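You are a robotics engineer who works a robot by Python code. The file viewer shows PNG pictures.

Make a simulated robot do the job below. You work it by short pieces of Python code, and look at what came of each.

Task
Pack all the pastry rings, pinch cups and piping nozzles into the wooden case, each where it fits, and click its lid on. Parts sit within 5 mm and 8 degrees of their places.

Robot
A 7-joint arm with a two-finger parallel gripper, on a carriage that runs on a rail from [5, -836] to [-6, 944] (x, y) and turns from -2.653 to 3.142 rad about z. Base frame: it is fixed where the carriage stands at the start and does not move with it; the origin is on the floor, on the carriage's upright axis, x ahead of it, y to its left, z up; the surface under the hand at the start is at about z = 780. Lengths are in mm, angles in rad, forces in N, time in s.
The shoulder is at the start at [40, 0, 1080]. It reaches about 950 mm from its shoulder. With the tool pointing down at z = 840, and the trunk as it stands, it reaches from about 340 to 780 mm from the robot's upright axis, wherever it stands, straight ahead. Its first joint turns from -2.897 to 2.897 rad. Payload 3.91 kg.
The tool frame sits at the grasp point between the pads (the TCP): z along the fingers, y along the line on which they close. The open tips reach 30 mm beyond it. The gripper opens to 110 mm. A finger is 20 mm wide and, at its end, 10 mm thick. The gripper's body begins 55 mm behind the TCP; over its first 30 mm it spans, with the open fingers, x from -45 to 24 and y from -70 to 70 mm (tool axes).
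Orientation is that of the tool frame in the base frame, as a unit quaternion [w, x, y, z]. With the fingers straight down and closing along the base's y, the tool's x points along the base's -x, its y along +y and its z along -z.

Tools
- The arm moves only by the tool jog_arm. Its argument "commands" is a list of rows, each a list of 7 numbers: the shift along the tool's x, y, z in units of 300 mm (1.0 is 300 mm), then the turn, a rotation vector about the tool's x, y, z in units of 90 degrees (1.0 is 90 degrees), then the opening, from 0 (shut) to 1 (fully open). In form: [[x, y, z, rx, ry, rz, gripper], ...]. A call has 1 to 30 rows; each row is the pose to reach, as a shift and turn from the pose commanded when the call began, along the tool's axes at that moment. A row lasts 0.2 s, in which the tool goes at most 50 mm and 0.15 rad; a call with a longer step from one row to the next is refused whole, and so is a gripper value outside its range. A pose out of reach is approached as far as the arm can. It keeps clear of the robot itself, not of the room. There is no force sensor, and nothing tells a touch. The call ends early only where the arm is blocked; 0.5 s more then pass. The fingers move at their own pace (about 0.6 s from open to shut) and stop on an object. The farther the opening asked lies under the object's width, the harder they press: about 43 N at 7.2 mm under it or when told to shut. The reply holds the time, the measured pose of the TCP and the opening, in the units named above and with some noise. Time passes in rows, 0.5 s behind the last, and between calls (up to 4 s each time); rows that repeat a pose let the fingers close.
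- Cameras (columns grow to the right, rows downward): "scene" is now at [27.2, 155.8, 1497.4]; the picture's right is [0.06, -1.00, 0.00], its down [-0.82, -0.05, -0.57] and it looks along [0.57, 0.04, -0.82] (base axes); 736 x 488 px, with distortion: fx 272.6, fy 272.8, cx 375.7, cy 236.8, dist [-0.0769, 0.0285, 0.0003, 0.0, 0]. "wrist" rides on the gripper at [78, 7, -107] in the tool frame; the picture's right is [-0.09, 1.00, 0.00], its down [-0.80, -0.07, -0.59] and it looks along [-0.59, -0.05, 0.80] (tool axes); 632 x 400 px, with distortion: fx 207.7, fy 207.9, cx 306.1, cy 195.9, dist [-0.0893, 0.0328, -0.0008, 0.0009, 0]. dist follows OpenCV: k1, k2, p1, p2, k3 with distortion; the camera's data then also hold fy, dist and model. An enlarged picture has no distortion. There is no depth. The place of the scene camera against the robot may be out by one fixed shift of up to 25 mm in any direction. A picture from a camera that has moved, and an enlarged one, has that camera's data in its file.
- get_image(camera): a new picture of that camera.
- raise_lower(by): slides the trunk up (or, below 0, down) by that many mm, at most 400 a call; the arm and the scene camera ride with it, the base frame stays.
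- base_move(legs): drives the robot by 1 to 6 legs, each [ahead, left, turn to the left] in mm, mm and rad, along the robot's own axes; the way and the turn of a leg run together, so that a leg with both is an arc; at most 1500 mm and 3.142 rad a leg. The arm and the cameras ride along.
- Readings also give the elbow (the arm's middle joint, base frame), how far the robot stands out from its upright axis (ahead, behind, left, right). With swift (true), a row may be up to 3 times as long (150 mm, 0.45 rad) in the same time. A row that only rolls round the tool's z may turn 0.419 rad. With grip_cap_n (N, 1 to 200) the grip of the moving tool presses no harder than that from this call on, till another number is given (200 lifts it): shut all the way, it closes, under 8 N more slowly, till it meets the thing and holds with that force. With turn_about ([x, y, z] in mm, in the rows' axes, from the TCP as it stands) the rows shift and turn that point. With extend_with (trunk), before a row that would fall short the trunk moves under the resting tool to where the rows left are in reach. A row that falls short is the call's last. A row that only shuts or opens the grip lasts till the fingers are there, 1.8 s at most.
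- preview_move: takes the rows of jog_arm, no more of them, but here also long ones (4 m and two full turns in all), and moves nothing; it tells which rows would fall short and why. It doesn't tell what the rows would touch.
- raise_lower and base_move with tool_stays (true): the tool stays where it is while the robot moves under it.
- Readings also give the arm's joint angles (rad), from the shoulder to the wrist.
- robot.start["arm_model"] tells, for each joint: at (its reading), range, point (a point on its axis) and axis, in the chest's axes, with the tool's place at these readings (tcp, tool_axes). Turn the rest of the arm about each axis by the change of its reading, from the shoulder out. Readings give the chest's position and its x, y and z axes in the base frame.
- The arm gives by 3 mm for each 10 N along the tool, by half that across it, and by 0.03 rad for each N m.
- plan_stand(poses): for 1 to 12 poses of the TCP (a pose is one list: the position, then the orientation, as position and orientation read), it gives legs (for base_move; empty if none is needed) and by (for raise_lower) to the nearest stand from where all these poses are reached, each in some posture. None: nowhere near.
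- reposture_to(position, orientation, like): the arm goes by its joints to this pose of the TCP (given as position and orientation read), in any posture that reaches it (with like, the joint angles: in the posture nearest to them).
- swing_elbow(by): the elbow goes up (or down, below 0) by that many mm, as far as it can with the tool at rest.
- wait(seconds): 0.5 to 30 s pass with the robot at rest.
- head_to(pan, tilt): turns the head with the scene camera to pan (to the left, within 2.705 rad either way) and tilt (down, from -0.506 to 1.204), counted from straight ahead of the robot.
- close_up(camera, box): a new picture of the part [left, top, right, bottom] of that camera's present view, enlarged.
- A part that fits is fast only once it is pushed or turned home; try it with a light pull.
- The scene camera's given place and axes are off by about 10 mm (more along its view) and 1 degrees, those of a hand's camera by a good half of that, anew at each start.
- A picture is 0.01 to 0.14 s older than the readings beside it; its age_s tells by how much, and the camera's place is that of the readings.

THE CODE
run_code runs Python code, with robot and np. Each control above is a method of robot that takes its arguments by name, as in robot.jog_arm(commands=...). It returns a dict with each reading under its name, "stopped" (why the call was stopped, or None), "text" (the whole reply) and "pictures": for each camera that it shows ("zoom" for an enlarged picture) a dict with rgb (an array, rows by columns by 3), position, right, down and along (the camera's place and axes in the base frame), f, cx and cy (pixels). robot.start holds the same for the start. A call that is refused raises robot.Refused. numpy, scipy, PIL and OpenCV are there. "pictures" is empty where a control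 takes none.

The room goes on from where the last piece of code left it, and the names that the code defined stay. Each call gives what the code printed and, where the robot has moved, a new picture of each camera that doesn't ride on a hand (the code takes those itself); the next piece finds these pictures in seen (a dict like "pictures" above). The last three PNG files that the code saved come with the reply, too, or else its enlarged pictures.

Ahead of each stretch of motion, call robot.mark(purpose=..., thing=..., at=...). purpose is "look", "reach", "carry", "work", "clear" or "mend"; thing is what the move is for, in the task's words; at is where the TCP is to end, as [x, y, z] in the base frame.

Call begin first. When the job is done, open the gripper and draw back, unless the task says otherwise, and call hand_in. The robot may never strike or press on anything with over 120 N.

Request:
begin()

```text
The code runs in /workdir/runs/start0.
time_s: 0.0
position: [424.6, -91.9, 1122.4]
orientation: [0.0, 0.0, 1.0, 0.001]
grip_width: 110.0
joint angles: [-0.016, 0.056, -0.264, 1.99, 0.016, 1.098, -0.255]
elbow: [98.8, -9.6, 1456.1]
trunk travel left (down, up): [-525.0, 65.0]
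robot x, y, heading: [2.8, 1.0, -0.001]
stands out: [475.0, 209.0, 1155.0, 1046.0]
chest position: [-0.5, -0.2, 1080.2]
chest axes: [[1.0, 0.0, 0.0], [0.0, 1.0, 0.0], [0.0, 0.0, 1.0]]
head pan, tilt: [0.063, 0.963]
at 0 s; pictures: scene
```

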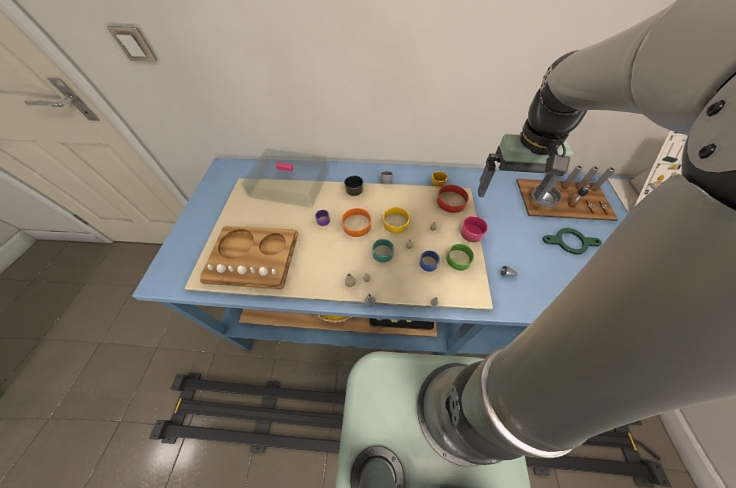

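```python
import json, cv2
from PIL import Image
print({k:(v if k!='pictures' else None) for k,v in robot.start.items()})
p=robot.start['pictures']
for k,v in p.items():
    print(k,{a:(b if a!='rgb' else b.shape) for a,b in v.items()})
def save(pic,name):
    Image.fromarray(np.asarray(pic['rgb']).astype(np.uint8)).save(name)
Z={}
for n,box in dict(a=[180,135,350,305],b=[300,160,440,260],c=[400,160,540,260]).items():
    r=robot.close_up(camera='scene',box=box)
    Z[n]=r['pictures']['zoom']
    print({a:(b if a!='rgb' else b.shape) for a,b in Z[n].items()})
    save(Z[n],f'z_{n}.png')
```

```text
{'stopped': None, 'text': 'time_s: 0.0\nposition: [424.6, -91.9, 1122.4]\norientation: [0.0, 0.0, 1.0, 0.001]\ngrip_width: 110.0\njoint angles: [-0.016, 0.056, -0.264, 1.99, 0.016, 1.098, -0.255]\nelbow: [98.8, -9.6, 1456.1]\ntrunk travel left (down, up): [-525.0, 65.0]\nrobot x, y, heading: [2.8, 1.0, -0.001]\nstands out: [475.0, 209.0, 1155.0, 1046.0]\nchest position: [-0.5, -0.2, 1080.2]\nchest axes: [[1.0, 0.0, 0.0], [0.0, 1.0, 0.0], [0.0, 0.0, 1.0]]\nhead pan, tilt: [0.063, 0.963]', 'time_s': 0.0, 'position': [424.6, -91.9, 1122.4], 'orientation': [0.0, 0.0, 1.0, 0.001], 'grip_width': 110.0, 'joint angles': [-0.016, 0.056, -0.264, 1.99, 0.016, 1.098, -0.255], 'elbow': [98.8, -9.6, 1456.1], 'trunk travel left (down, up)': [-525.0, 65.0], 'robot x, y, heading': [2.8, 1.0, -0.001], 'stands out': [475.0, 209.0, 1155.0, 1046.0], 'chest position': [-0.5, -0.2, 1080.2], 'chest axes': [[1.0, 0.0, 0.0], [0.0, 1.0, 0.0], [0.0, 0.0, 1.0]], 'head pan, tilt': [0.063, 0.963], 'pictures': None, 'arm_model': {'at': [-0.01553, 0.05568, -0.26302, 1.99055, 0.01641, 1.09746, -0.25464], 'range': [[-2.86234, 2.86234], [-1.46608, 2.05949], [-2.56563, 2.56563], [0.03491, 2.56563], [-2.86234, 2.86234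], [-2.00713, 2.00713], [-3.00197, 3.00197]], 'point': [[40.0, 0.0, -160.0], [40.0, 0.0, 0.0], [46.3, 0.1, 113.8], [97.7, -8.9, 377.4], [213.8, -38.5, 358.5], [424.6, -93.4, 246.9], [424.6, -93.4, 176.9]], 'axis': [[0.0, 0.0, -1.0], [-0.0155, 0.9999, 0.0], [0.0556, 0.0009, 0.9985], [0.2446, 0.9695, -0.0145], [0.8614, -0.2241, -0.4559], [0.2519, 0.9677, 0.0002], [0.0, 0.0002, -1.0]], 'slides': [False, False, False, False, False, False, False], 'tcp': [424.6, -93.3, 41.9], 'tool_axes': [[-1.0, 0.0, 0.0], [0.0, 1.0, 0.0002], [0.0, 0.0002, -1.0]]}}
scene {'position': array([  27.2,  155.8, 1497.4]), 'right': array([ 0.0622, -0.9981,  0.    ]), 'down': array([-0.8196, -0.0511, -0.5706]), 'along': array([ 0.5695,  0.0355, -0.8212]), 'f': 272.6, 'cx': 375.7, 'cy': 236.8, 'fy': 272.8, 'dist': array([-0.0769,  0.0285,  0.0003,  0.    ,  0.    ]), 'model': 'radial', 'age_s': 0.053, 'rgb': (488, 736, 3)}
wrist {'position': array([ 348.8,  -86.9, 1227. ]), 'right': array([8.91e-02, 9.96e-01, 8.00e-04]), 'down': array([ 0.8014, -0.0721,  0.5938]), 'along': array([ 0.5915, -0.0522, -0.8046]), 'f': 207.7, 'cx': 306.1, 'cy': 195.9, 'fy': 207.9, 'dist': array([-0.0893,  0.0328, -0.0008,  0.0009,  0.    ]), 'model': 'radial', 'age_s': 0.038, 'rgb': (400, 632, 3)}
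{'position': array([  27.2,  155.8, 1497.4]), 'right': array([ 0.0622, -0.9981,  0.    ]), 'down': array([-0.8196, -0.0511, -0.5706]), 'along': array([ 0.5695,  0.0355, -0.8212]), 'f': 749.8, 'cx': 683.9, 'cy': 291.8, 'age_s': 0.053, 'rgb': (486, 736, 3)}
{'position': array([  27.2,  155.8, 1497.4]), 'right': array([ 0.0622, -0.9981,  0.    ]), 'down': array([-0.8196, -0.0511, -0.5706]), 'along': array([ 0.5695,  0.0355, -0.8212]), 'f': 1313.5, 'cx': 396.0, 'cy': 374.0, 'age_s': 0.053, 'rgb': (486, 736, 3)}
{'position': array([  27.2,  155.8, 1497.4]), 'right': array([ 0.0622, -0.9981,  0.    ]), 'down': array([-0.8196, -0.0511, -0.5706]), 'along': array([ 0.5695,  0.0355, -0.8212]), 'f': 1289.0, 'cx': -90.1, 'cy': 374.1, 'age_s': 0.053, 'rgb': (486, 736, 3)}
at 0 s; pictures: z_a.png, z_b.png, z_c.png
```

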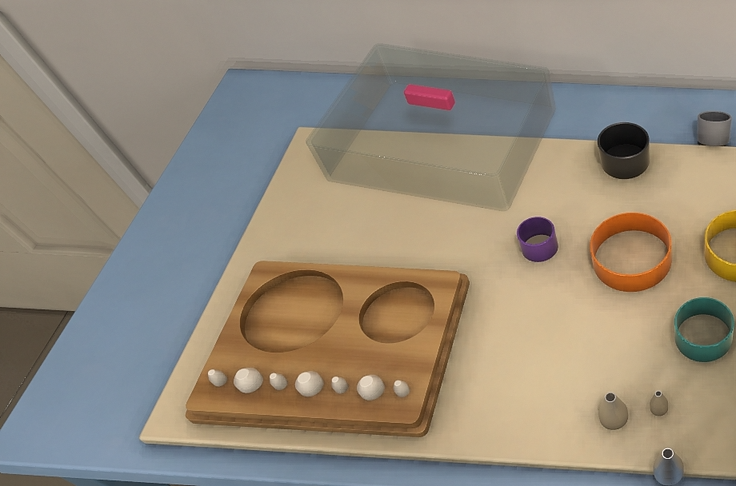

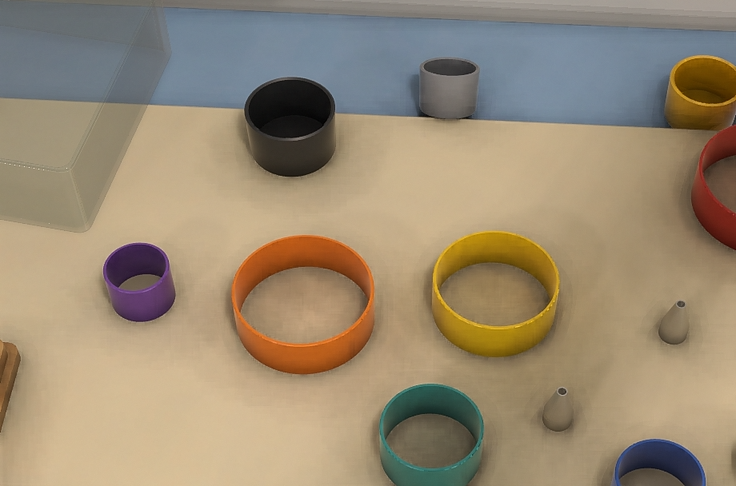

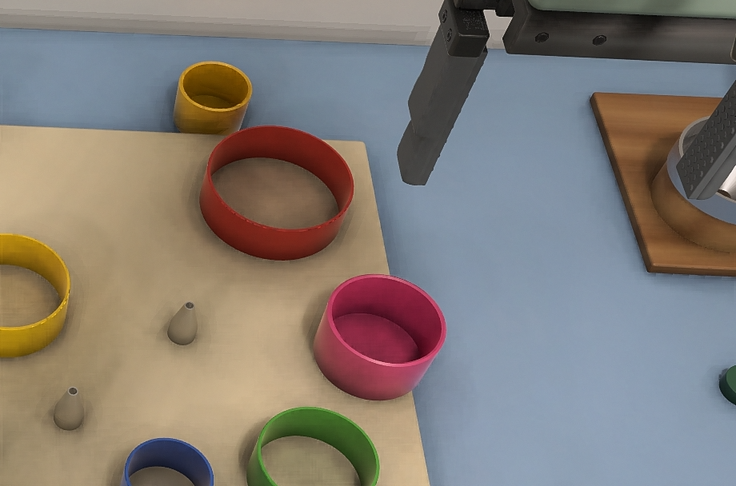

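```python
for n,box in dict(d=[330,235,450,315],e=[420,230,540,310]).items():
    r=robot.close_up(camera='scene',box=box)
    Z[n]=r['pictures']['zoom']
    save(Z[n],f'z_{n}.png')
W0=robot.get_image(camera='wrist')['pictures']['wrist']
Image.fromarray(W0['rgb']).resize((1264,800),Image.LANCZOS).save('w0.png')
```

```text
at 0 s; pictures: z_d.png, z_e.png, w0.png
```

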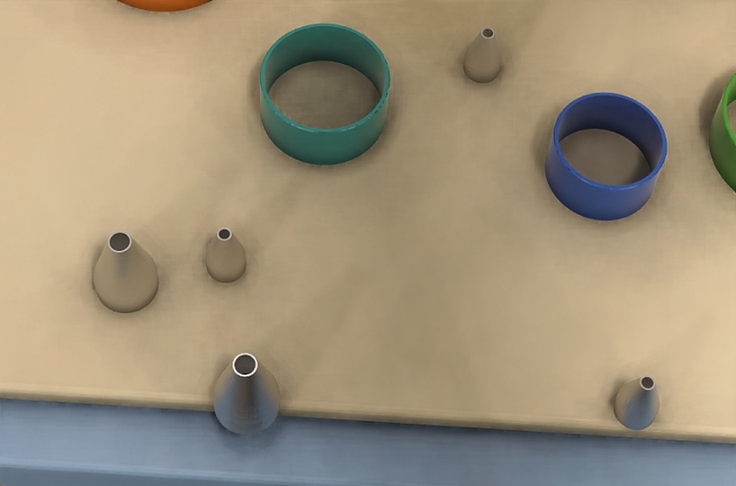

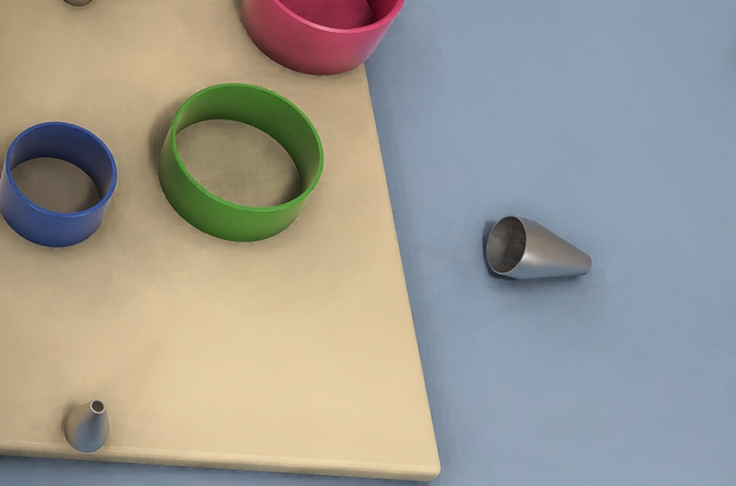

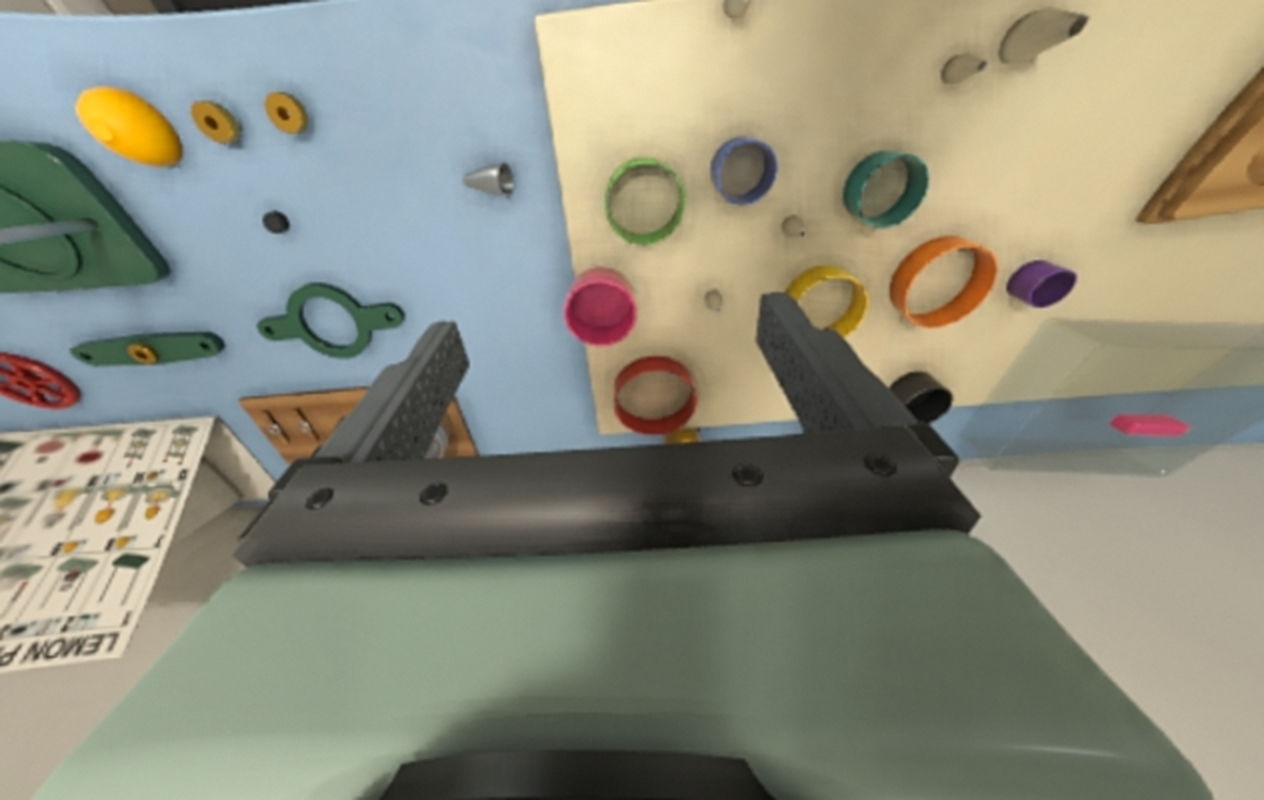

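```python
for n,box in dict(f=[190,215,310,295],g=[225,135,345,215],h=[480,150,660,270]).items():
    r=robot.close_up(camera='scene',box=box)
    Z[n]=r['pictures']['zoom']
    save(Z[n],f'z_{n}.png')
```

```text
at 0 s; pictures: z_f.png, z_g.png, z_h.png
```

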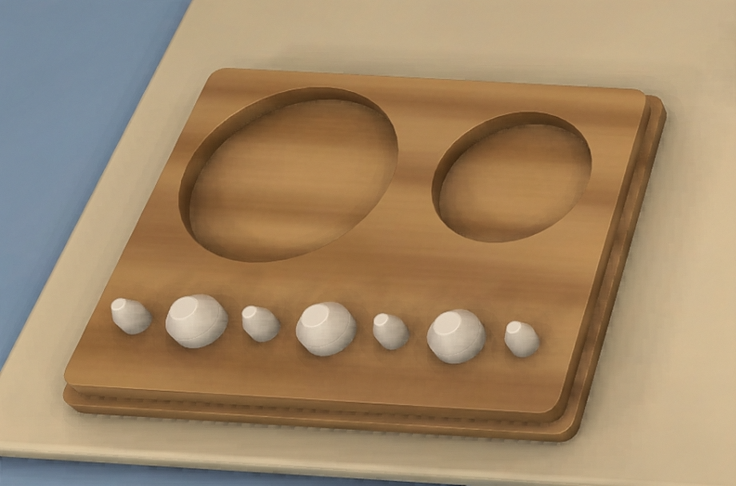

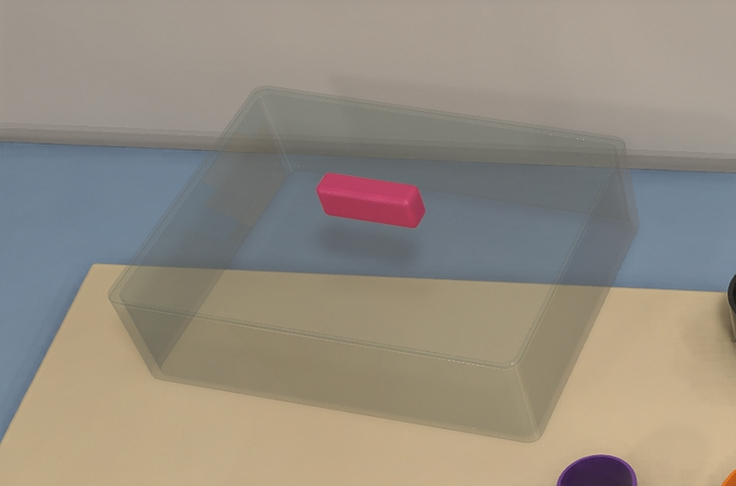

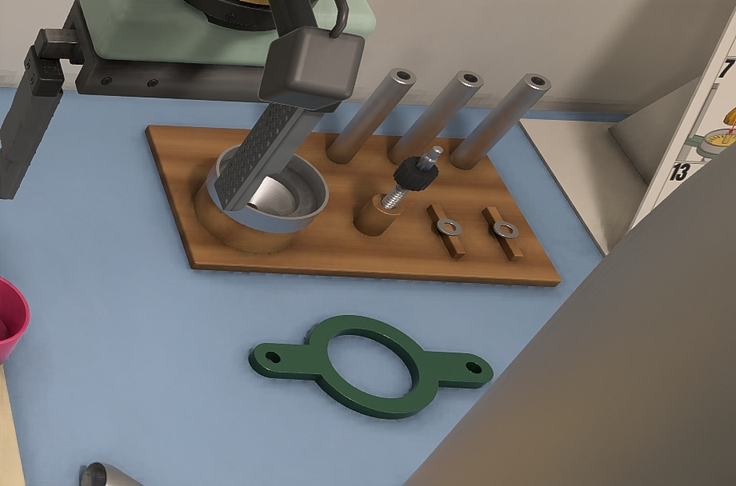

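```python
from scipy.spatial.transform import Rotation as Rot
from scipy.optimize import least_squares
np.set_printoptions(precision=2,suppress=True,linewidth=160)
def camR(p): 
    M=np.stack([p['right'],p['down'],p['along']],1)
    u,s,vt=np.linalg.svd(M); return u@vt
def ray(p,uv):
    uv=np.atleast_2d(np.array(uv,float))
    fy=p.get('fy',p['f'])
    if 'dist' in p:
        K=np.array([[p['f'],0,p['cx']],[0,fy,p['cy']],[0,0,1]])
        xy=cv2.undistortPointsIter(uv.reshape(-1,1,2),K,np.array(p['dist']),None,None,(3,50,1e-9)).reshape(-1,2)
    else:
        xy=(uv-[p['cx'],p['cy']])/[p['f'],fy]
    d=np.c_[xy,np.ones(len(xy))]@camR(p).T
    return d/np.linalg.norm(d,axis=1,keepdims=True)
def proj(p,X):
    X=np.atleast_2d(np.array(X,float))
    c=(X-p['position'])@camR(p)
    x=c[:,0]/c[:,2]; y=c[:,1]/c[:,2]
    if 'dist' in p:
        k1,k2,p1,p2,k3=p['dist']; r2=x*x+y*y; g=1+k1*r2+k2*r2**2+k3*r2**3
        x,y=x*g+2*p1*x*y+p2*(r2+2*x*x), y*g+p1*(r2+2*y*y)+2*p2*x*y
    return np.c_[p['f']*x+p['cx'],p.get('fy',p['f'])*y+p['cy']]
def onz(p,uv,z):
    d=ray(p,uv); t=(z-p['position'][2])/d[:,2]
    return p['position']+d*t[:,None]
def tri(obs):
    A=np.zeros((3,3));b=np.zeros(3)
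    for p,uv in obs:
        d=ray(p,uv)[0]; M=np.eye(3)-np.outer(d,d); A+=M; b+=M@p['position']
    X=np.linalg.solve(A,b)
    return X,[float(np.linalg.norm(np.cross(X-p['position'],ray(p,uv)[0]))) for p,uv in obs]
S0=robot.start['pictures']['scene']
print('mat corner near right',tri([(Z['e'],(438,470)),(W0,(537/2,17/2))]))
print('mat corner far right',tri([(Z['c'],(364,142)),(W0,(598/2,433/2))]))
print('lying tip',tri([(Z['e'],(590,265)),(W0,(466/2,181/2))]))
print('big nozzle tip',tri([(Z['d'],(120,242)),(W0,(1078/2,24/2))]))
print('small nozzle tip',tri([(Z['d'],(224,234)),(W0,(982/2,65/2))]))
print('lid knob',tri([(Z['g'],(367,186)),(W0,(1153/2,428/2))]))
print('case corners',onz(Z['f'],[(212,68),(647,90),(556,414),(62,384)],805))
print('wells',onz(Z['f'],[(288,174),(512,177),(180,195),(398,150),(433,192),(592,160)],805))
print('pegs',onz(Z['f'],[(119,304),(185,307),(250,312),(315,315),(381,319),(446,322),(513,327)],820))
for n,uv in dict(red=(452,198),orange=(356,221),yellow=(397,219),green=(460,256),teal=(383,250),blue=(430,260),purple=(322,217),pink=(474,229),black=(354,185),gold=(439,178),grey=(387,177)).items():
    print(n,onz(S0,uv,800))
```

```text
mat corner near right (array([ 292.88, -137.78,  811.01]), [2.580785846909268, 2.580785846909195])
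mat corner far right (array([ 727.99, -138.06,  810.11]), [4.546233227728318, 4.546233227728252])
lying tip (array([ 401.74, -228.39,  807.1 ]), [0.29862677696546286, 0.29862677696548745])
big nozzle tip (array([342.07, 242.63, 853.09]), [5.473598588458745, 5.47359858845855])
small nozzle tip (array([355.25, 198.78, 841.04]), [5.137440720402117, 5.137440720402108])
lid knob (array([711.29, 505.5 , 892.83]), [7.275556024485006, 7.27555602448469])
case corners [[519.89 683.29 805.  ]
 [519.94 443.02 805.  ]
 [329.81 441.88 805.  ]
 [330.45 681.47 805.  ]]
wells [[454.71 616.98 805.  ]
 [460.12 500.06 805.  ]
 [438.54 667.93 805.  ]
 [473.1  564.67 805.  ]
 [448.47 538.2  805.  ]
 [473.21 461.22 805.  ]]
pegs [[366.87 661.33 820.  ]
 [367.25 628.9  820.  ]
 [366.53 596.62 820.  ]
 [366.88 564.85 820.  ]
 [366.73 532.5  820.  ]
 [367.08 500.9  820.  ]
 [366.43 468.12 820.  ]]
red [[691.69 -69.28 800.  ]]
orange [[569.2 253.7 800. ]]
yellow [[585.78 120.91 800.  ]]
green [[456.81 -70.1  800.  ]]
teal [[463.89 160.97 800.  ]]
blue [[437.68  20.82 800.  ]]
purple [[579.03 367.35 800.  ]]
pink [[ 560.93 -127.14  800.  ]]
black [[732.64 278.1  800.  ]]
gold [[789.48 -31.2  800.  ]]
grey [[781.6  161.02 800.  ]]
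at 0 s; pictures: none, as the robot has not moved
```

```python
def zoom(cam,box):
    return robot.close_up(camera=cam,box=[float(b) for b in box])['pictures']['zoom']
def zoomc(cam,c,k=6):
    W,H=(736,488) if cam=='scene' else (632,400)
    w,h=W/k/2,H/k/2
    cx=min(max(c[0],w),W-w); cy=min(max(c[1],h),H-h)
    return zoom(cam,[cx-w,cy-h,cx+w,cy+h])
def mosaic(ims,name,cols=2):
    ims=[np.asarray(i['rgb'] if isinstance(i,dict) else i) for i in ims]
    h=max(i.shape[0] for i in ims); w=max(i.shape[1] for i in ims)
    rows=(len(ims)+cols-1)//cols
    M=np.zeros((rows*h,cols*w,3),np.uint8)
    for k,i in enumerate(ims):
        M[(k//cols)*h:(k//cols)*h+i.shape[0],(k%cols)*w:(k%cols)*w+i.shape[1]]=i
    Image.fromarray(M).save(name)
WZ={}
for n,c in dict(fl=(215,185),fr=(400,175),ly=(250,90),nz=(510,30),gr=(345,95),pk=(315,175)).items():
    WZ[n]=zoomc('wrist',c)
    print(n,WZ[n]['f'],WZ[n]['cx'],WZ[n]['cy'],WZ[n]['rgb'].shape)
mosaic([WZ[k] for k in ['fl','fr','ly','nz']],'m1.png')
SZ={}
for n,c in dict(cups=(375,180),gold=(450,190),fin=(510,185),ly=(500,270)).items():
    SZ[n]=zoomc('scene',c)
mosaic([SZ[k] for k in SZ],'m2.png')
```

```text
fl 1176.4 850.2 261.9 (396, 632, 3)
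fr 1177.7 -234.4 320.7 (396, 632, 3)
ly 1125.5 636.0 792.9 (396, 632, 3)
nz 1127.5 -842.7 1124.2 (396, 632, 3)
gr 1143.3 92.2 770.6 (396, 632, 3)
pk 1220.5 262.8 322.2 (396, 632, 3)
at 0 s; pictures: m1.png, m2.png
```

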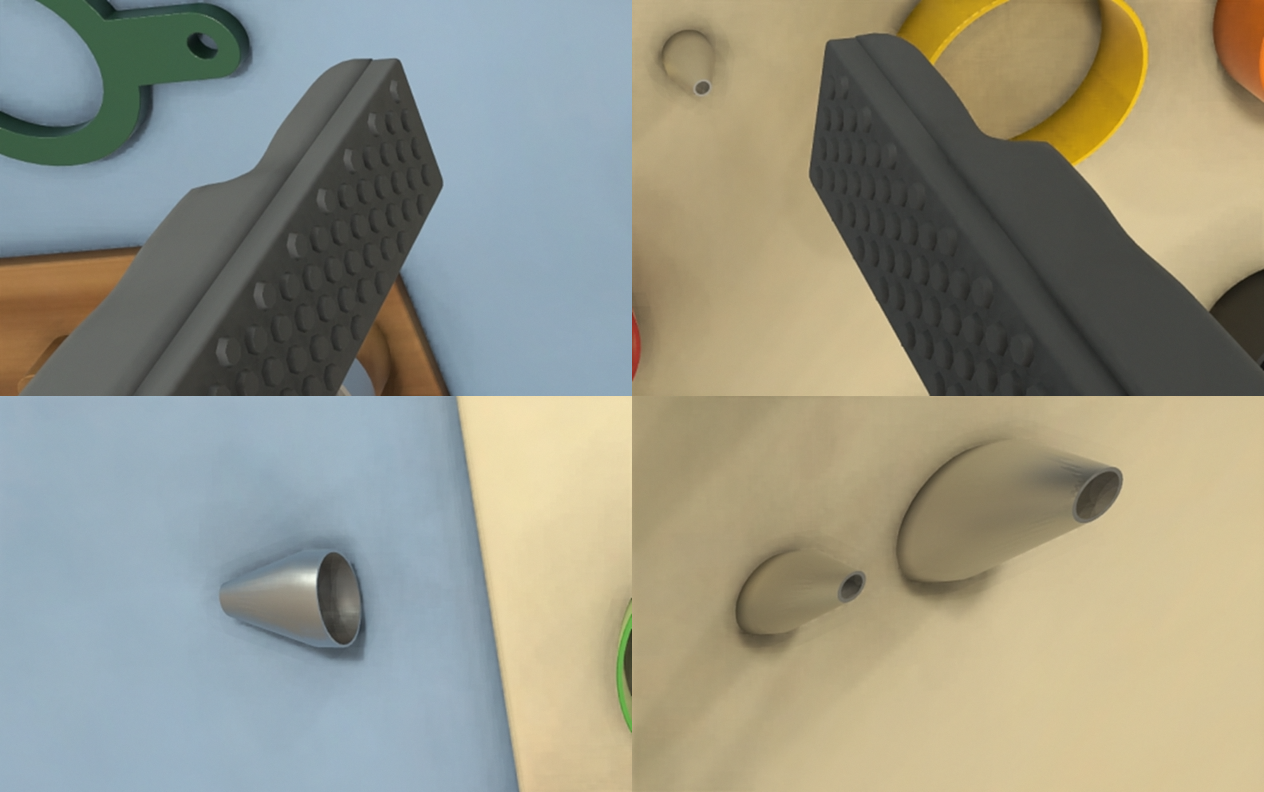

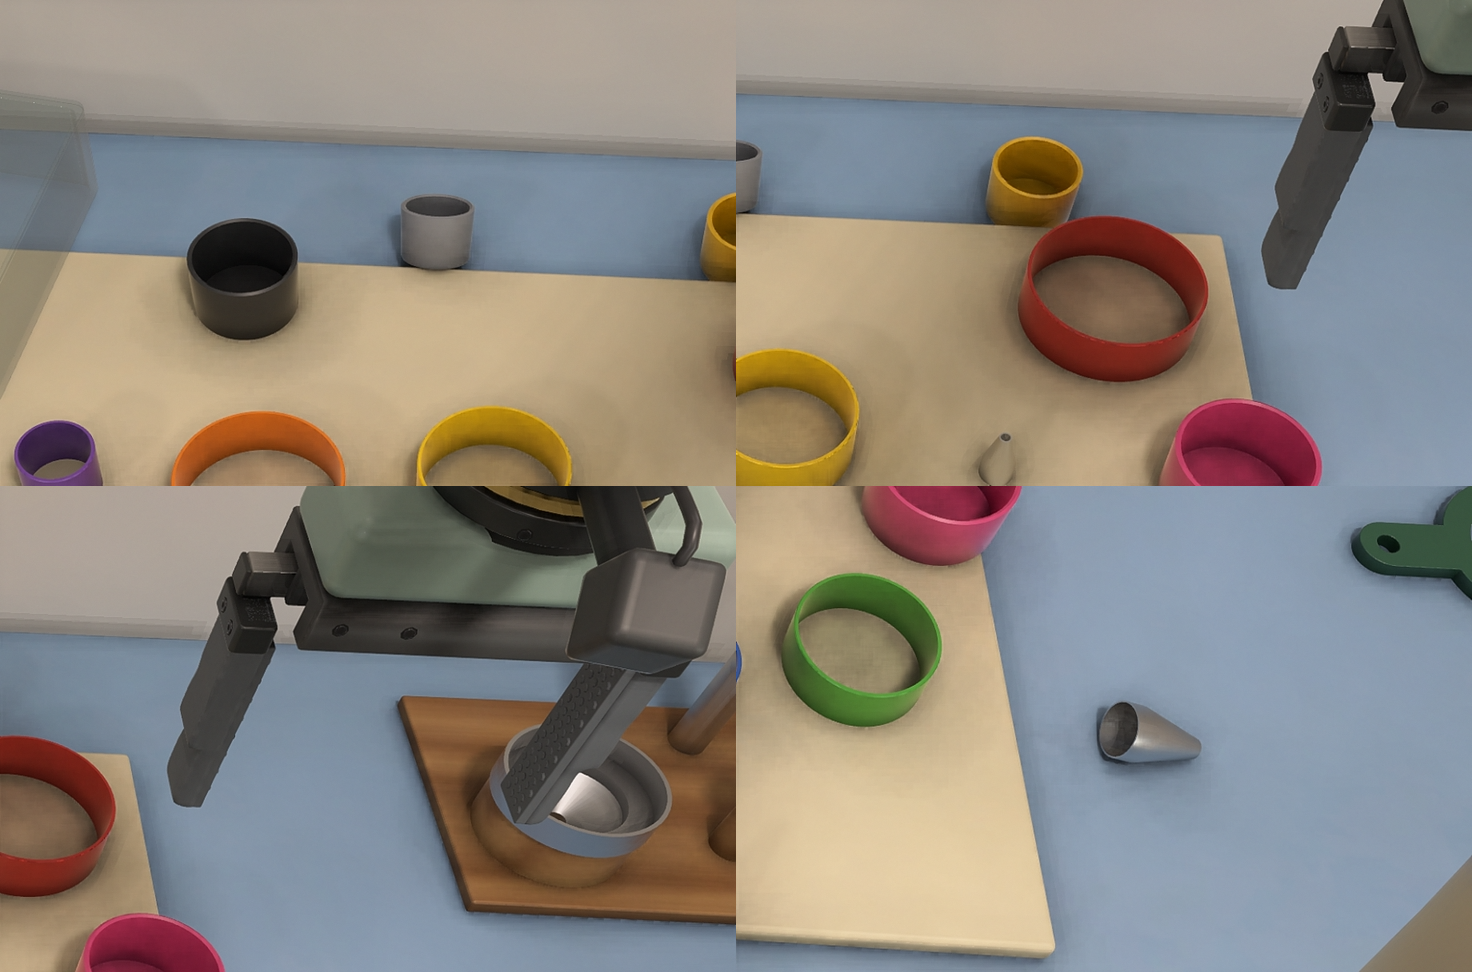

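```python
def q2R(q): return Rot.from_quat([q[1],q[2],q[3],q[0]]).as_matrix()
def R2q(R):
    x,y,z,w=Rot.from_matrix(R).as_quat(); return [w,x,y,z]
st=robot.start
P0=np.array(st['position']);R0=q2R(st['orientation'])
print('cam in tool',R0.T@(W0['position']-P0)); print((R0.T@camR(W0)).T.round(4).tolist())
print([ (k,WZ[k]['position']) for k in WZ])
r=robot.get_image(camera='wrist'); print(r.keys()); print(r['text'])
tips=np.array([[10,-55,30],[-10,-55,30],[10,55,30],[-10,55,30]])
Xw=P0+tips@R0.T
print(proj(WZ['fl'],Xw[:2]),proj(WZ['fr'],Xw[2:]))
print(proj(SZ['fin'],Xw))
def crop(p,c,s=60,k=6):
    im=Image.fromarray(p['rgb']).crop((c[0]-s,c[1]-s,c[0]+s,c[1]+s)).resize((2*s*k,2*s*k),Image.BICUBIC)
    return np.array(im)
mosaic([crop(WZ['fl'],(410,120),80,4),crop(WZ['fr'],(200,105),80,4),crop(SZ['fin'],(195,290),40,8),crop(SZ['fin'],(520,310),40,8)],'m1.png')
```

```text
cam in tool [  75.8     5.21 -104.59]
[[-0.0891, 0.996, 0.0012], [-0.8014, -0.0709, -0.5939], [-0.5915, -0.0538, 0.8045]]
[('fl', array([ 348.8,  -86.9, 1227. ])), ('fr', array([ 348.8,  -86.9, 1227. ])), ('ly', array([ 348.8,  -86.9, 1227. ])), ('nz', array([ 348.8,  -86.9, 1227. ])), ('gr', array([ 348.8,  -86.9, 1227. ])), ('pk', array([ 348.8,  -86.9, 1227. ]))]
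dict_keys(['stopped', 'text', 'taken', 'pictures'])
taken
[[428.32  82.55]
 [471.99 211.81]] [[218.79  70.19]
 [197.92 209.88]]
[[511.18 345.35]
 [495.59 303.89]
 [195.19 330.51]
 [186.17 289.64]]
at 0 s; pictures: m1.png
```

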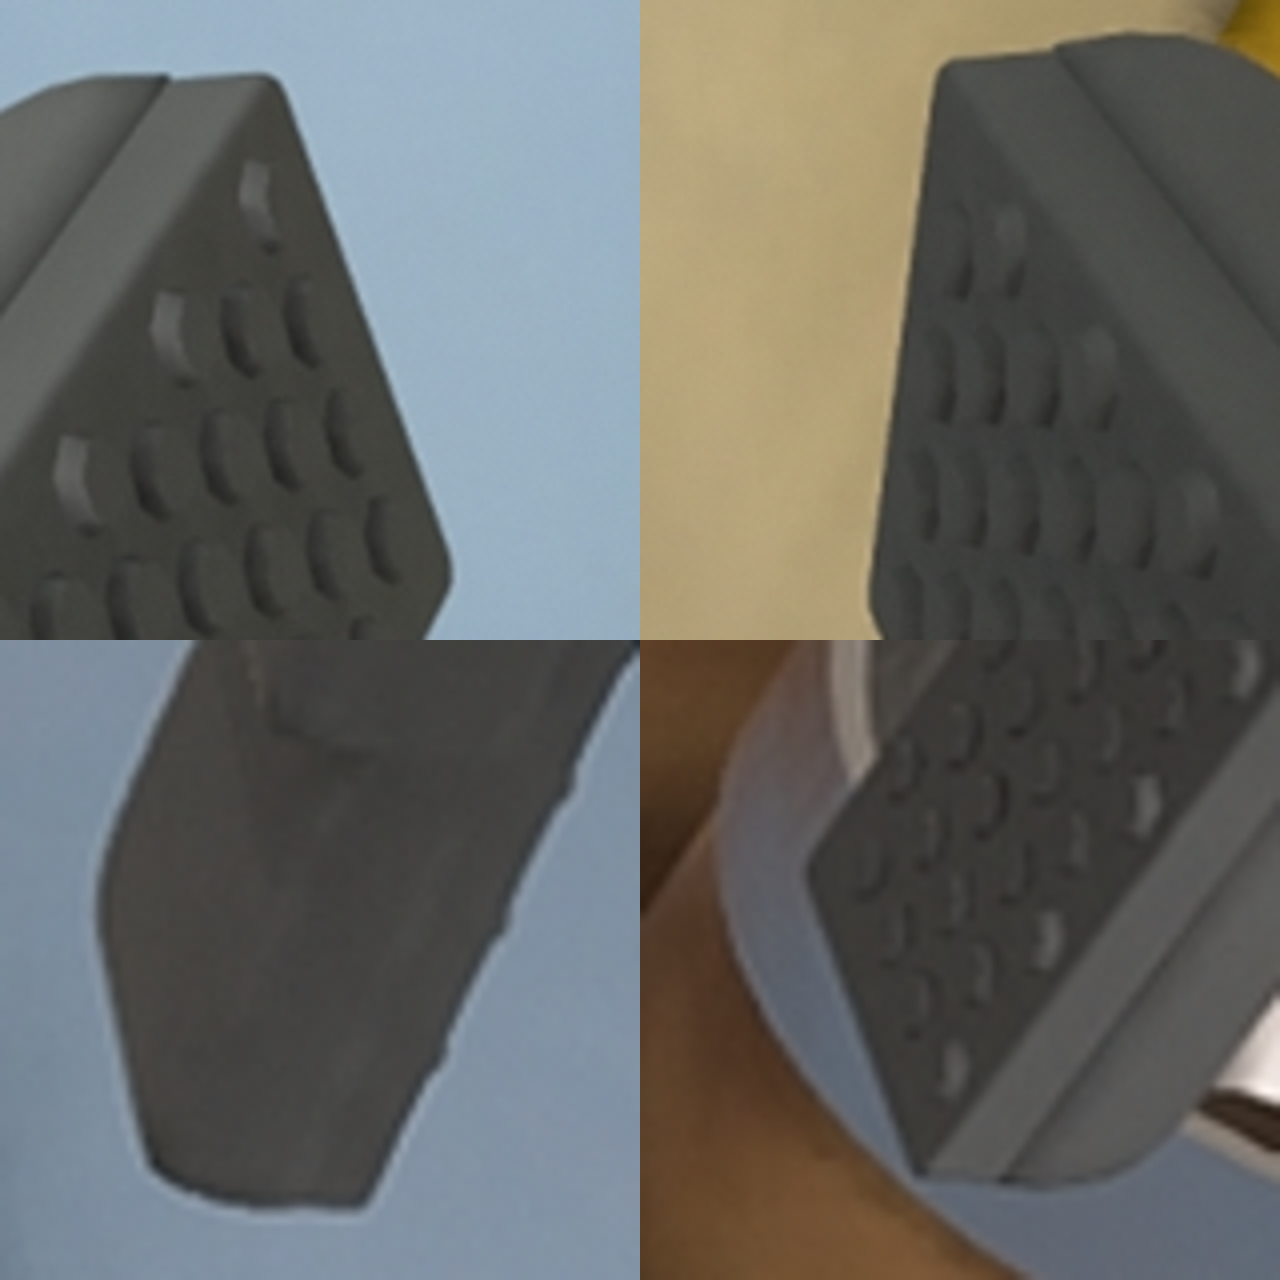

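```python
from scipy.ndimage import map_coordinates, gaussian_filter
from scipy.spatial import ConvexHull
import pickle
# stations: each has camera name, nominal pose, list of pictures. corrections: per camera (6) + per station (6)
STN={}   # name -> dict(cam, pos, R, d(6), reading)
CAL={'wrist':np.zeros(6),'scene':np.zeros(6)}   # in camera axes: shift mm, rotvec mrad
def campose(s,cal=None,d=None):
    S=STN[s]; c=CAL[S['cam']] if cal is None else cal; d=S['d'] if d is None else d
    R=S['R']@Rot.from_rotvec(c[3:]/1000).as_matrix(); p=S['pos']+S['R']@c[:3]
    R=Rot.from_rotvec(d[3:]/1000).as_matrix()@R; p=p+d[:3]
    return p,R
def cp(pic,pose=None):
    p,R=campose(pic['stn']) if pose is None else pose
    q=dict(pic); q['position']=p; q['right'],q['down'],q['along']=R[:,0],R[:,1],R[:,2]; return q
def addstn(name,cam,pic,reading=None):
    STN[name]=dict(cam=cam,pos=np.array(pic['position'],float),R=camR(pic),d=np.zeros(6),reading=reading,full=pic); pic['stn']=name
addstn('s0','scene',S0); addstn('w0','wrist',W0,st)
for p in list(Z.values())+list(SZ.values()): p['stn']='s0'
for p in WZ.values(): p['stn']='w0'
def fproj(pic,pose,X):
    c=(X-pose[0])@pose[1]
    return np.c_[pic['f']*c[:,0]/c[:,2]+pic['cx'],pic['f']*c[:,1]/c[:,2]+pic['cy']]
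def zoomX(s,X,margin=1.25):
    """enlarged picture round the 3D points X, from station s (must be the present one)"""
    S=STN[s]; W,H=(736,488) if S['cam']=='scene' else (632,400)
    uv=proj(cp(S['full']),X); lo,hi=uv.min(0),uv.max(0); c=(lo+hi)/2
    k=min(6,W/((hi[0]-lo[0])*margin+8),H/((hi[1]-lo[1])*margin+8)); k=max(k,1.05)
    p=zoomc(S['cam'],c,k); p['stn']=s; return p
# round objects: par=[x,y,z0,R,h,wall,tx,ty]
def axesof(tx,ty): return Rot.from_rotvec([-ty,tx,0]).as_matrix()
def circ(kind,par):
    if kind in('ring','cup'):
        R,h,w=par[3:6]; return np.array([(R,0),(R,h),(R-w,0),(R-w,h)])
    if kind=='well':
        R,h=par[3:5]; return np.array([(R,0),(R,-h)])
    if kind=='noz':   # base radius, height, tip radius, (tx,ty), height of the straight part
        R,h,rt=par[3:6]; return np.array([(R,0),(R,par[8]),(rt,h)])
def pts3(kind,par,ci,an):
    C=circ(kind,par)[ci]
    L=np.c_[C[:,0]*np.cos(an),C[:,0]*np.sin(an),C[:,1]]
    return np.array(par[:3])+L@axesof(par[6],par[7]).T
def inpoly(poly,P):
    c=poly.astype(np.float32).reshape(-1,1,2)
    return np.array([cv2.pointPolygonTest(c,(float(a),float(b)),True) for a,b in P])
def samples(kind,par,pic,N=72):
    pose=campose(pic['stn']); an=np.arange(N)*2*np.pi/N; nC=len(circ(kind,par))
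    U=[fproj(pic,pose,pts3(kind,par,np.full(N,i),an)) for i in range(nC)]
    def nrm(u):
        t=np.roll(u,-1,0)-np.roll(u,1,0); n=np.c_[t[:,1],-t[:,0]]; n/=np.linalg.norm(n,axis=1,keepdims=True)
        return n*np.sign(((u-u.mean(0))*n).sum(1))[:,None]
    out=[]
    def add(i,m):
        n=nrm(U[i])
        for j in np.where(m)[0]: out.append((i,an[j],*U[i][j],*n[j]))
    if kind in('ring','cup','noz'):
        ids=[0,1] if kind!='noz' else [0,1,2]
        allp=np.vstack([U[i] for i in ids]); hv=set(ConvexHull(allp).vertices)
        for k,i in enumerate(ids): add(i,np.array([k*N+j in hv for j in range(N)]))
        if kind=='ring':
            add(2,inpoly(U[3],U[2])>3); add(3,inpoly(U[2],U[3])>3)
    if kind=='well':
        add(0,np.ones(N,bool)); add(1,inpoly(U[0],U[1])>6)
    return np.array(out)
def feat(pic):
    if 'lab' not in pic:
        L=cv2.cvtColor(np.ascontiguousarray(pic['rgb']).astype(np.float32)/255,cv2.COLOR_RGB2Lab)
        pic['lab']=gaussian_filter(pic['rgb'].astype(np.float32),(0.8,0.8,0))
    return pic['lab']
def edges(pic,u,n,rng,minG=3.0,prior=None):
    F=feat(pic); t=np.arange(-rng-1,rng+1.01,0.5); H,W=F.shape[:2]
    tg=np.c_[-n[:,1],n[:,0]]; V=0
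    for o in(-1.5,0,1.5):
        P=u[:,None,:]+n[:,None,:]*t[None,:,None]+tg[:,None,:]*o
        V=V+np.stack([map_coordinates(F[...,c],[P[...,1],P[...,0]],order=1,mode='nearest') for c in range(3)],-1)/3
    G=np.linalg.norm(V[:,2:]-V[:,:-2],axis=-1); tt=t[1:-1]
    Wt=np.exp(-0.5*(tt/(prior or rng))**2)
    k=np.clip((G*Wt).argmax(1),1,len(tt)-2); i=np.arange(len(u))
    a,b,c=G[i,k-1],G[i,k],G[i,k+1]; off=np.clip(0.5*(a-c)/(a-2*b+c-1e-9),-1,1)*0.5
    m=u+n*(tt[k]+off)[:,None]
    ok=(b>minG)&(b>=a)&(b>=c)&(m[:,0]>3)&(m[:,0]<W-4)&(m[:,1]>3)&(m[:,1]<H-4)
    return m,ok
def observe(kind,par,pic,rng,keep=None):
    s=samples(kind,par,pic)
    if keep is not None: s=s[keep(s)]
    m,ok=edges(pic,s[:,2:4],s[:,4:6],rng)
    return dict(pic=pic,ci=s[ok,0].astype(int),an=s[ok,1],m=m[ok],n=s[ok,4:6],frac=ok.mean())
def resid(kind,par,o,pose=None):
    pose=campose(o['pic']['stn']) if pose is None else pose
    return ((fproj(o['pic'],pose,pts3(kind,par,o['ci'],o['an']))-o['m'])*o['n']).sum(1)
def fit1(kind,par,pics,free,rngs=(25,12,6,3,3),keep=None):
    par=np.array(par,float); free=list(free)
    for rng in rngs:
        O=[observe(kind,par,p,rng,keep) for p in pics]
        def f(x):
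            q=par.copy(); q[free]=x; return np.concatenate([resid(kind,q,o) for o in O])
        r=least_squares(f,par[free],loss='cauchy',f_scale=max(0.5,rng/6)); par[free]=r.x
    return par,O,float(np.median(np.abs(r.fun))*1.48)
def draw(kind,par,pic,o=None,im=None):
    im=pic['rgb'].copy() if im is None else im
    for s in samples(kind,par,pic): cv2.circle(im,(int(round(s[2])),int(round(s[3]))),1,(0,255,255),-1)
    return im
def hullpts(kind,par):
    an=np.arange(12)*np.pi/6
    return np.vstack([pts3(kind,par,np.full(12,i),an) for i in range(len(circ(kind,par)))])
# rough seeds from the picture, by colour
seedS=dict(red=(452,198),orange=(356,222),yellow=(397,220),green=(460,257),teal=(383,251),blue=(430,261),purple=(322,218),pink=(474,229),black=(354,186))
seedW=dict(red=(328,197),orange=(472,141),yellow=(413,151),green=(322,101),teal=(443,95),blue=(372,86),purple=(521,142),pink=(300,153),black=(460,198))
Rg=dict(red=47,orange=44,yellow=40,green=35,teal=31,blue=26,purple=21,pink=38,black=30)
PS={};PW={}
for n in seedS:
    PS[n]=zoomc('scene',seedS[n]); PS[n]['stn']='s0'
    PW[n]=zoomc('wrist',seedW[n]); PW[n]['stn']='w0'
ims=[];A={};B={}
for n in seedS:
    kind='cup' if n in('pink','black') else 'ring'
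    for D,PP,sd,full in((A,PS,seedS,S0),(B,PW,seedW,W0)):
        c=onz(full,sd[n],802)[0]
        par,O,e=fit1(kind,[c[0],c[1],786,Rg[n],32,2,0,0],[PP[n]],[0,1,3,4]+([5] if kind=='ring' else []),rngs=(25,20,12,6,3,3))
        D[n]=par; print(n,full['stn'],par[:6],round(e,2),round(O[0]['frac'],2))
        ims.append(cv2.resize(draw(kind,par,PP[n]),(368,243),interpolation=cv2.INTER_AREA))
mosaic(ims,'m1.png',4)
```

```text
red s0 [688.28 -69.76 786.    52.    30.87   2.42] 0.12 0.99
red w0 [674.87 -61.19 786.    52.46  31.45   2.31] 0.18 0.88
orange s0 [563.72 251.11 786.    46.97  30.99   2.31] 0.12 0.96
orange w0 [545.3  261.98 786.    47.47  31.71   2.09] 0.28 0.92
yellow s0 [580.13 124.   786.    41.86  31.36   2.09] 0.09 0.93
yellow w0 [563.83 133.2  786.    42.38  31.5    2.22] 0.16 0.6
green s0 [452.75 -69.08 786.    37.05  30.9    2.34] 0.09 0.98
green w0 [436.59 -63.76 786.    34.49  43.72  -1.45] 0.66 0.67
teal s0 [461.3  161.26 786.    32.03  30.9    2.33] 0.1 0.96
teal w0 [443.05 169.65 786.    32.36  31.5    2.18] 0.18 0.91
blue s0 [433.87  23.05 786.    27.03  30.84   2.34] 0.09 0.97
blue w0 [417.31  29.33 786.    27.34  31.61   2.15] 0.15 0.88
purple s0 [574.98 364.21 786.    22.    30.76   2.49] 0.11 0.94
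purple w0 [555.41 377.08 786.    22.23  31.61   3.31] 0.17 0.96
pink s0 [ 556.38 -122.56  786.     37.67   37.01    2.  ] 0.39 0.77
pink w0 [ 540.62 -116.25  786.     36.5    40.73    2.  ] 0.48 0.66
black s0 [725.75 277.2  786.    32.89  36.78   2.  ] 0.19 0.93
black w0 [698.41 288.25 786.    23.24  50.43   2.  ] 0.69 0.62
at 0 s; pictures: m1.png
```

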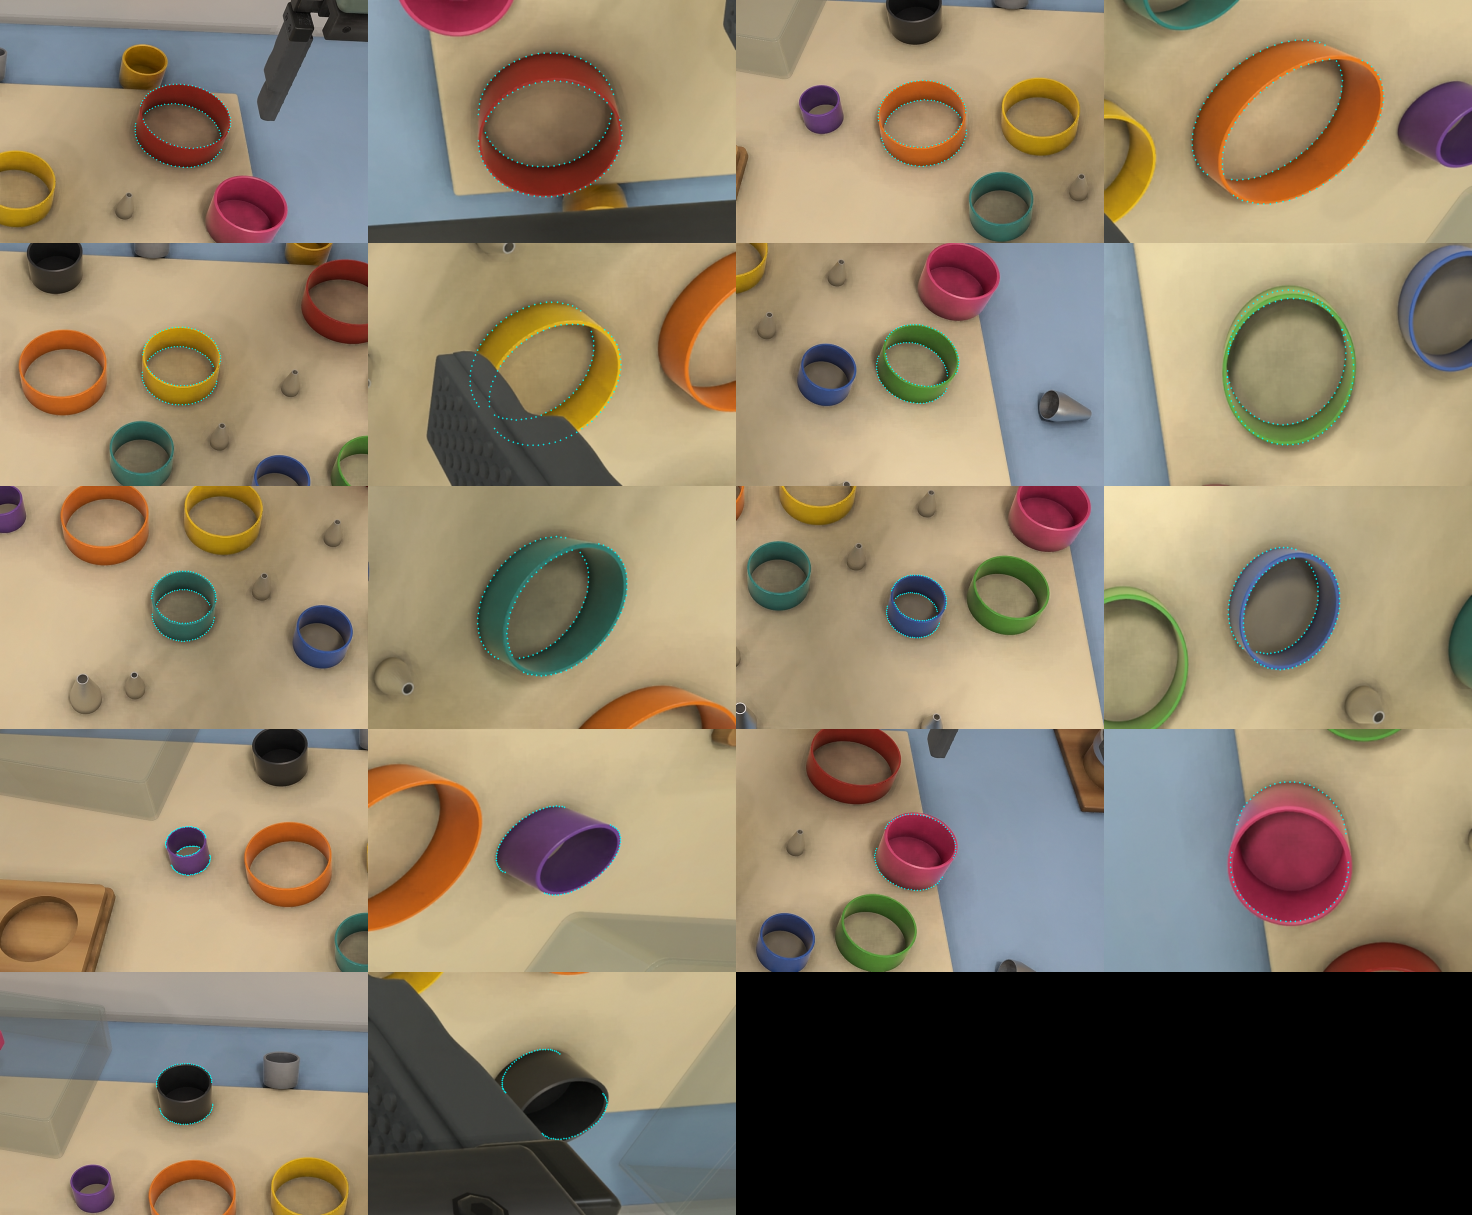

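```python
from scipy.sparse import lil_matrix
# shared variables: objects refer to them by name
V={}; PRI={}; OBJ={}; OBS=[]; PTS=[]; PTO=[]
def var(n,v,sig=None):
    V[n]=float(v)
    if sig is not None: PRI[n]=(float(v),sig)
    return n
def par_of(o,Vv=None):
    Vv=V if Vv is None else Vv
    return np.array([Vv[a] if isinstance(a,str) else (sum(Vv[k] if isinstance(k,str) else k for k in a) if isinstance(a,tuple) else a) for a in OBJ[o]['par']])
def names_of(o):
    s=[]
    for a in OBJ[o]['par']:
        if isinstance(a,str): s.append(a)
        elif isinstance(a,tuple): s+= [k for k in a if isinstance(k,str)]
    return s
def addobs(o,pic,rng=4,keep=None):
    ob=observe(OBJ[o]['kind'],par_of(o),pic,rng,keep); ob['o']=o; ob['keep']=keep; OBS.append(ob); return ob
def reobs(rng=3,only=None):
    for i,ob in enumerate(OBS):
        if only is not None and ob['pic']['stn'] not in only: continue
        nb=observe(OBJ[ob['o']]['kind'],par_of(ob['o']),ob['pic'],rng,ob['keep']); nb['o']=ob['o']; nb['keep']=ob['keep']; OBS[i]=nb
SIG={'wrist':np.array([3,3,3,6,6,6.]),'scene':np.array([15,15,15,12,12,12.])}
SIGS={'wrist':np.array([.6,.6,.6,2,2,2.]),'scene':np.array([.7,.7,.7,2,2,2.])}
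EXTRA=[]  # (function(poses,Vv)->residuals, stations, variable names)
def BA(verbose=True,nfev=30):
    stn=sorted({ob['pic']['stn'] for ob in OBS}|{s for e in EXTRA for s in e[1]})
    vn=sorted({k for ob in OBS for k in names_of(ob['o'])}|{k for e in EXTRA for k in e[2]})
    x=np.r_[CAL['wrist'],CAL['scene'],np.concatenate([STN[s]['d'] for s in stn]),[V[k] for k in vn]]
    si={s:12+6*i for i,s in enumerate(stn)}; vi={k:12+6*len(stn)+i for i,k in enumerate(vn)}
    def cols(ss,vs):
        c=[]
        for s in ss: 
            c+=list(range(0,6) if STN[s]['cam']=='wrist' else range(6,12))+list(range(si[s],si[s]+6))
        return sorted(set(c+[vi[k] for k in vs]))
    def un(x,ss,vs):
        poses={s:campose(s,x[0:6] if STN[s]['cam']=='wrist' else x[6:12],x[si[s]:si[s]+6]) for s in ss}
        return poses,{k:x[vi[k]] for k in vs}
    blocks=[]
    for ob in OBS:
        if len(ob['an'])<5: continue
        def f(poses,Vv,ob=ob):
            return resid(OBJ[ob['o']]['kind'],par_of(ob['o'],Vv),ob,poses[ob['pic']['stn']])
        blocks.append((f,[ob['pic']['stn']],names_of(ob['o']),True))
    for e in EXTRA: blocks.append((e[0],e[1],e[2],False))
    x0=np.zeros(len(x)); w=np.zeros(len(x)); w[:6]=1/SIG['wrist']; w[6:12]=1/SIG['scene']
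    for s in stn: w[si[s]:si[s]+6]=1/SIGS[STN[s]['cam']]
    for k in vn:
        if k in PRI: x0[vi[k]],w[vi[k]]=PRI[k][0],1/PRI[k][1]
        else: x0[vi[k]],w[vi[k]]=V[k],1e-3
    for it in range(nfev):
        H=np.diag(w**2); g=w**2*(x-x0)
        for f,ss,vs,edge in blocks:
            c=cols(ss,vs); r=f(*un(x,ss,vs)); J=np.zeros((len(r),len(c)))
            for j,k in enumerate(c):
                y=x.copy(); y[k]+=1e-4; J[:,j]=(f(*un(y,ss,vs))-r)/1e-4
            if edge:
                sc=max(0.5,np.median(np.abs(r))*1.5); W=1/(1+(r/sc)**2)/1.5**2
            else: W=np.ones(len(r))
            H[np.ix_(c,c)]+=J.T@(J*W[:,None]); g[c]+=J.T@(r*W)
        dx=-np.linalg.solve(H,g); x=x+dx
        if np.abs(dx).max()<0.02: break
    CAL['wrist']=x[:6].copy(); CAL['scene']=x[6:12].copy()
    for s in stn: STN[s]['d']=x[si[s]:si[s]+6].copy()
    for k in vn: V[k]=float(x[vi[k]])
    sd=np.sqrt(np.diag(np.linalg.inv(H)))
    global SD; SD={k:sd[vi[k]] for k in vn}
    if verbose:
        print('it',it,'wrist',CAL['wrist'],sd[:6]); print('scene',CAL['scene'],sd[6:12])
def show(names=None):
    for o in names or OBJ:
        es=[(ob['pic']['stn'],round(float(np.median(np.abs(resid(OBJ[o]['kind'],par_of(o),ob)))*1.48),2),len(ob['an'])) for ob in OBS if ob['o']==o and len(ob['an'])]
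        print(o,par_of(o),es[-5:])
var('zmat',786,4); var('hring',31); var('wring',2.2)
RINGS=['purple','blue','teal','green','yellow','orange','red']
for n in RINGS:
    OBJ[n]=dict(kind='ring',par=[var(n+'.x',B[n][0]),var(n+'.y',B[n][1]),'zmat',var(n+'.R',A[n][3]),'hring','wring',0,0])
    for D,PP in((A,PS),(B,PW)):
        if n=='green' and D is B: continue
        ob=observe('ring',D[n],PP[n],3); ob['o']=n; ob['keep']=None; OBS.append(ob)
# finger tip corners seen by the wrist camera (tool frame) and by the scene camera
CT=R0.T@(STN['w0']['pos']-P0); RT=R0.T@STN['w0']['R']
def tool_from_cam(s,cal=None):
    c=CAL['wrist'] if cal is None else cal
    return CT+RT@c[:3], RT@Rot.from_rotvec(c[3:]/1000).as_matrix()
tipobs=[(WZ['fl'],(10,-55.5,30),(399,57)),(WZ['fl'],(-10,-55.5,30),(444.5,185)),(WZ['fr'],(10,55.5,30),(194,40)),(WZ['fr'],(-10,55.5,30),(176.5,176))]
def ftips(poses,Vv):
    return np.concatenate([(fproj(p,poses['w0'],(P0+R0@np.array(t))[None])[0]-uv)/6 for p,t,uv in tipobs])
def ftips_s(poses,Vv):
    L=[((10,-55.5,30),(480+(920-640)/8,270+(1178-640)/8)),((-10,-55.5,30),(480+(805-640)/8,270+(872-640)/8)),((10,55.5,30),(155+370/8,250+(1208-640)/8))]
    return np.concatenate([(fproj(SZ['fin'],poses['s0'],(P0+R0@np.array(t))[None])[0]-uv)/3 for t,uv in L])
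EXTRA[:]=[(ftips,['w0'],[]),(ftips_s,['s0'],[])]
BA(); reobs(3); BA(); show()
print(V['zmat'],SD['zmat'],SD['purple.x'],SD['purple.y'])
ps={s:campose(s) for s in STN}
print(ftips(ps,V)*6,ftips_s(ps,V)*3, STN['w0']['d'],STN['s0']['d'])
```

```text
it 4 wrist [ 3.87  3.05 -0.17 -3.94 -3.87  0.47] [0.77 0.74 1.03 2.35 3.07 3.66]
scene [ -5.33   7.77 -16.03  -0.15  -5.49  -8.97] [2.61 1.71 3.69 2.42 3.3  3.96]
it 1 wrist [ 3.89  3.03 -0.16 -4.02 -3.93  0.6 ] [0.77 0.74 1.03 2.35 3.07 3.66]
scene [ -5.34   7.75 -16.06  -0.12  -5.52  -8.83] [2.61 1.72 3.69 2.43 3.31 3.96]
purple [559.8  375.26 790.56  22.04  31.36   2.2    0.     0.  ] [('s0', 0.15, 103), ('w0', 0.21, 74)]
blue [421.76  30.74 790.56  27.19  31.36   2.2    0.     0.  ] [('s0', 0.26, 108), ('w0', 0.18, 116)]
teal [447.74 169.9  790.56  32.14  31.36   2.2    0.     0.  ] [('s0', 0.1, 123), ('w0', 0.12, 118)]
green [441.7  -61.83 790.56  37.2   31.36   2.2    0.     0.  ] [('s0', 0.09, 122)]
yellow [567.84 133.66 790.56  42.15  31.36   2.2    0.     0.  ] [('s0', 0.16, 120), ('w0', 0.14, 74)]
orange [549.7  261.41 790.56  47.19  31.36   2.2    0.     0.  ] [('s0', 0.16, 125), ('w0', 0.13, 116)]
red [678.58 -59.97 790.56  52.3   31.36   2.2    0.     0.  ] [('s0', 0.2, 122), ('w0', 0.14, 125)]
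790.557389084764 2.922770309232163 2.52370268293177 3.5076662246888275
[-0.16 -3.33  0.68 -0.59  1.58 -1.8   0.24  4.17] [-0.55  0.01 -0.84 -1.97  1.94 -0.78] [ 0.11  0.15  0.08 -0.35 -0.42 -0.31] [-0.03  0.01  0.02 -0.01  0.    0.29]
at 0 s; pictures: none, as the robot has not moved
```

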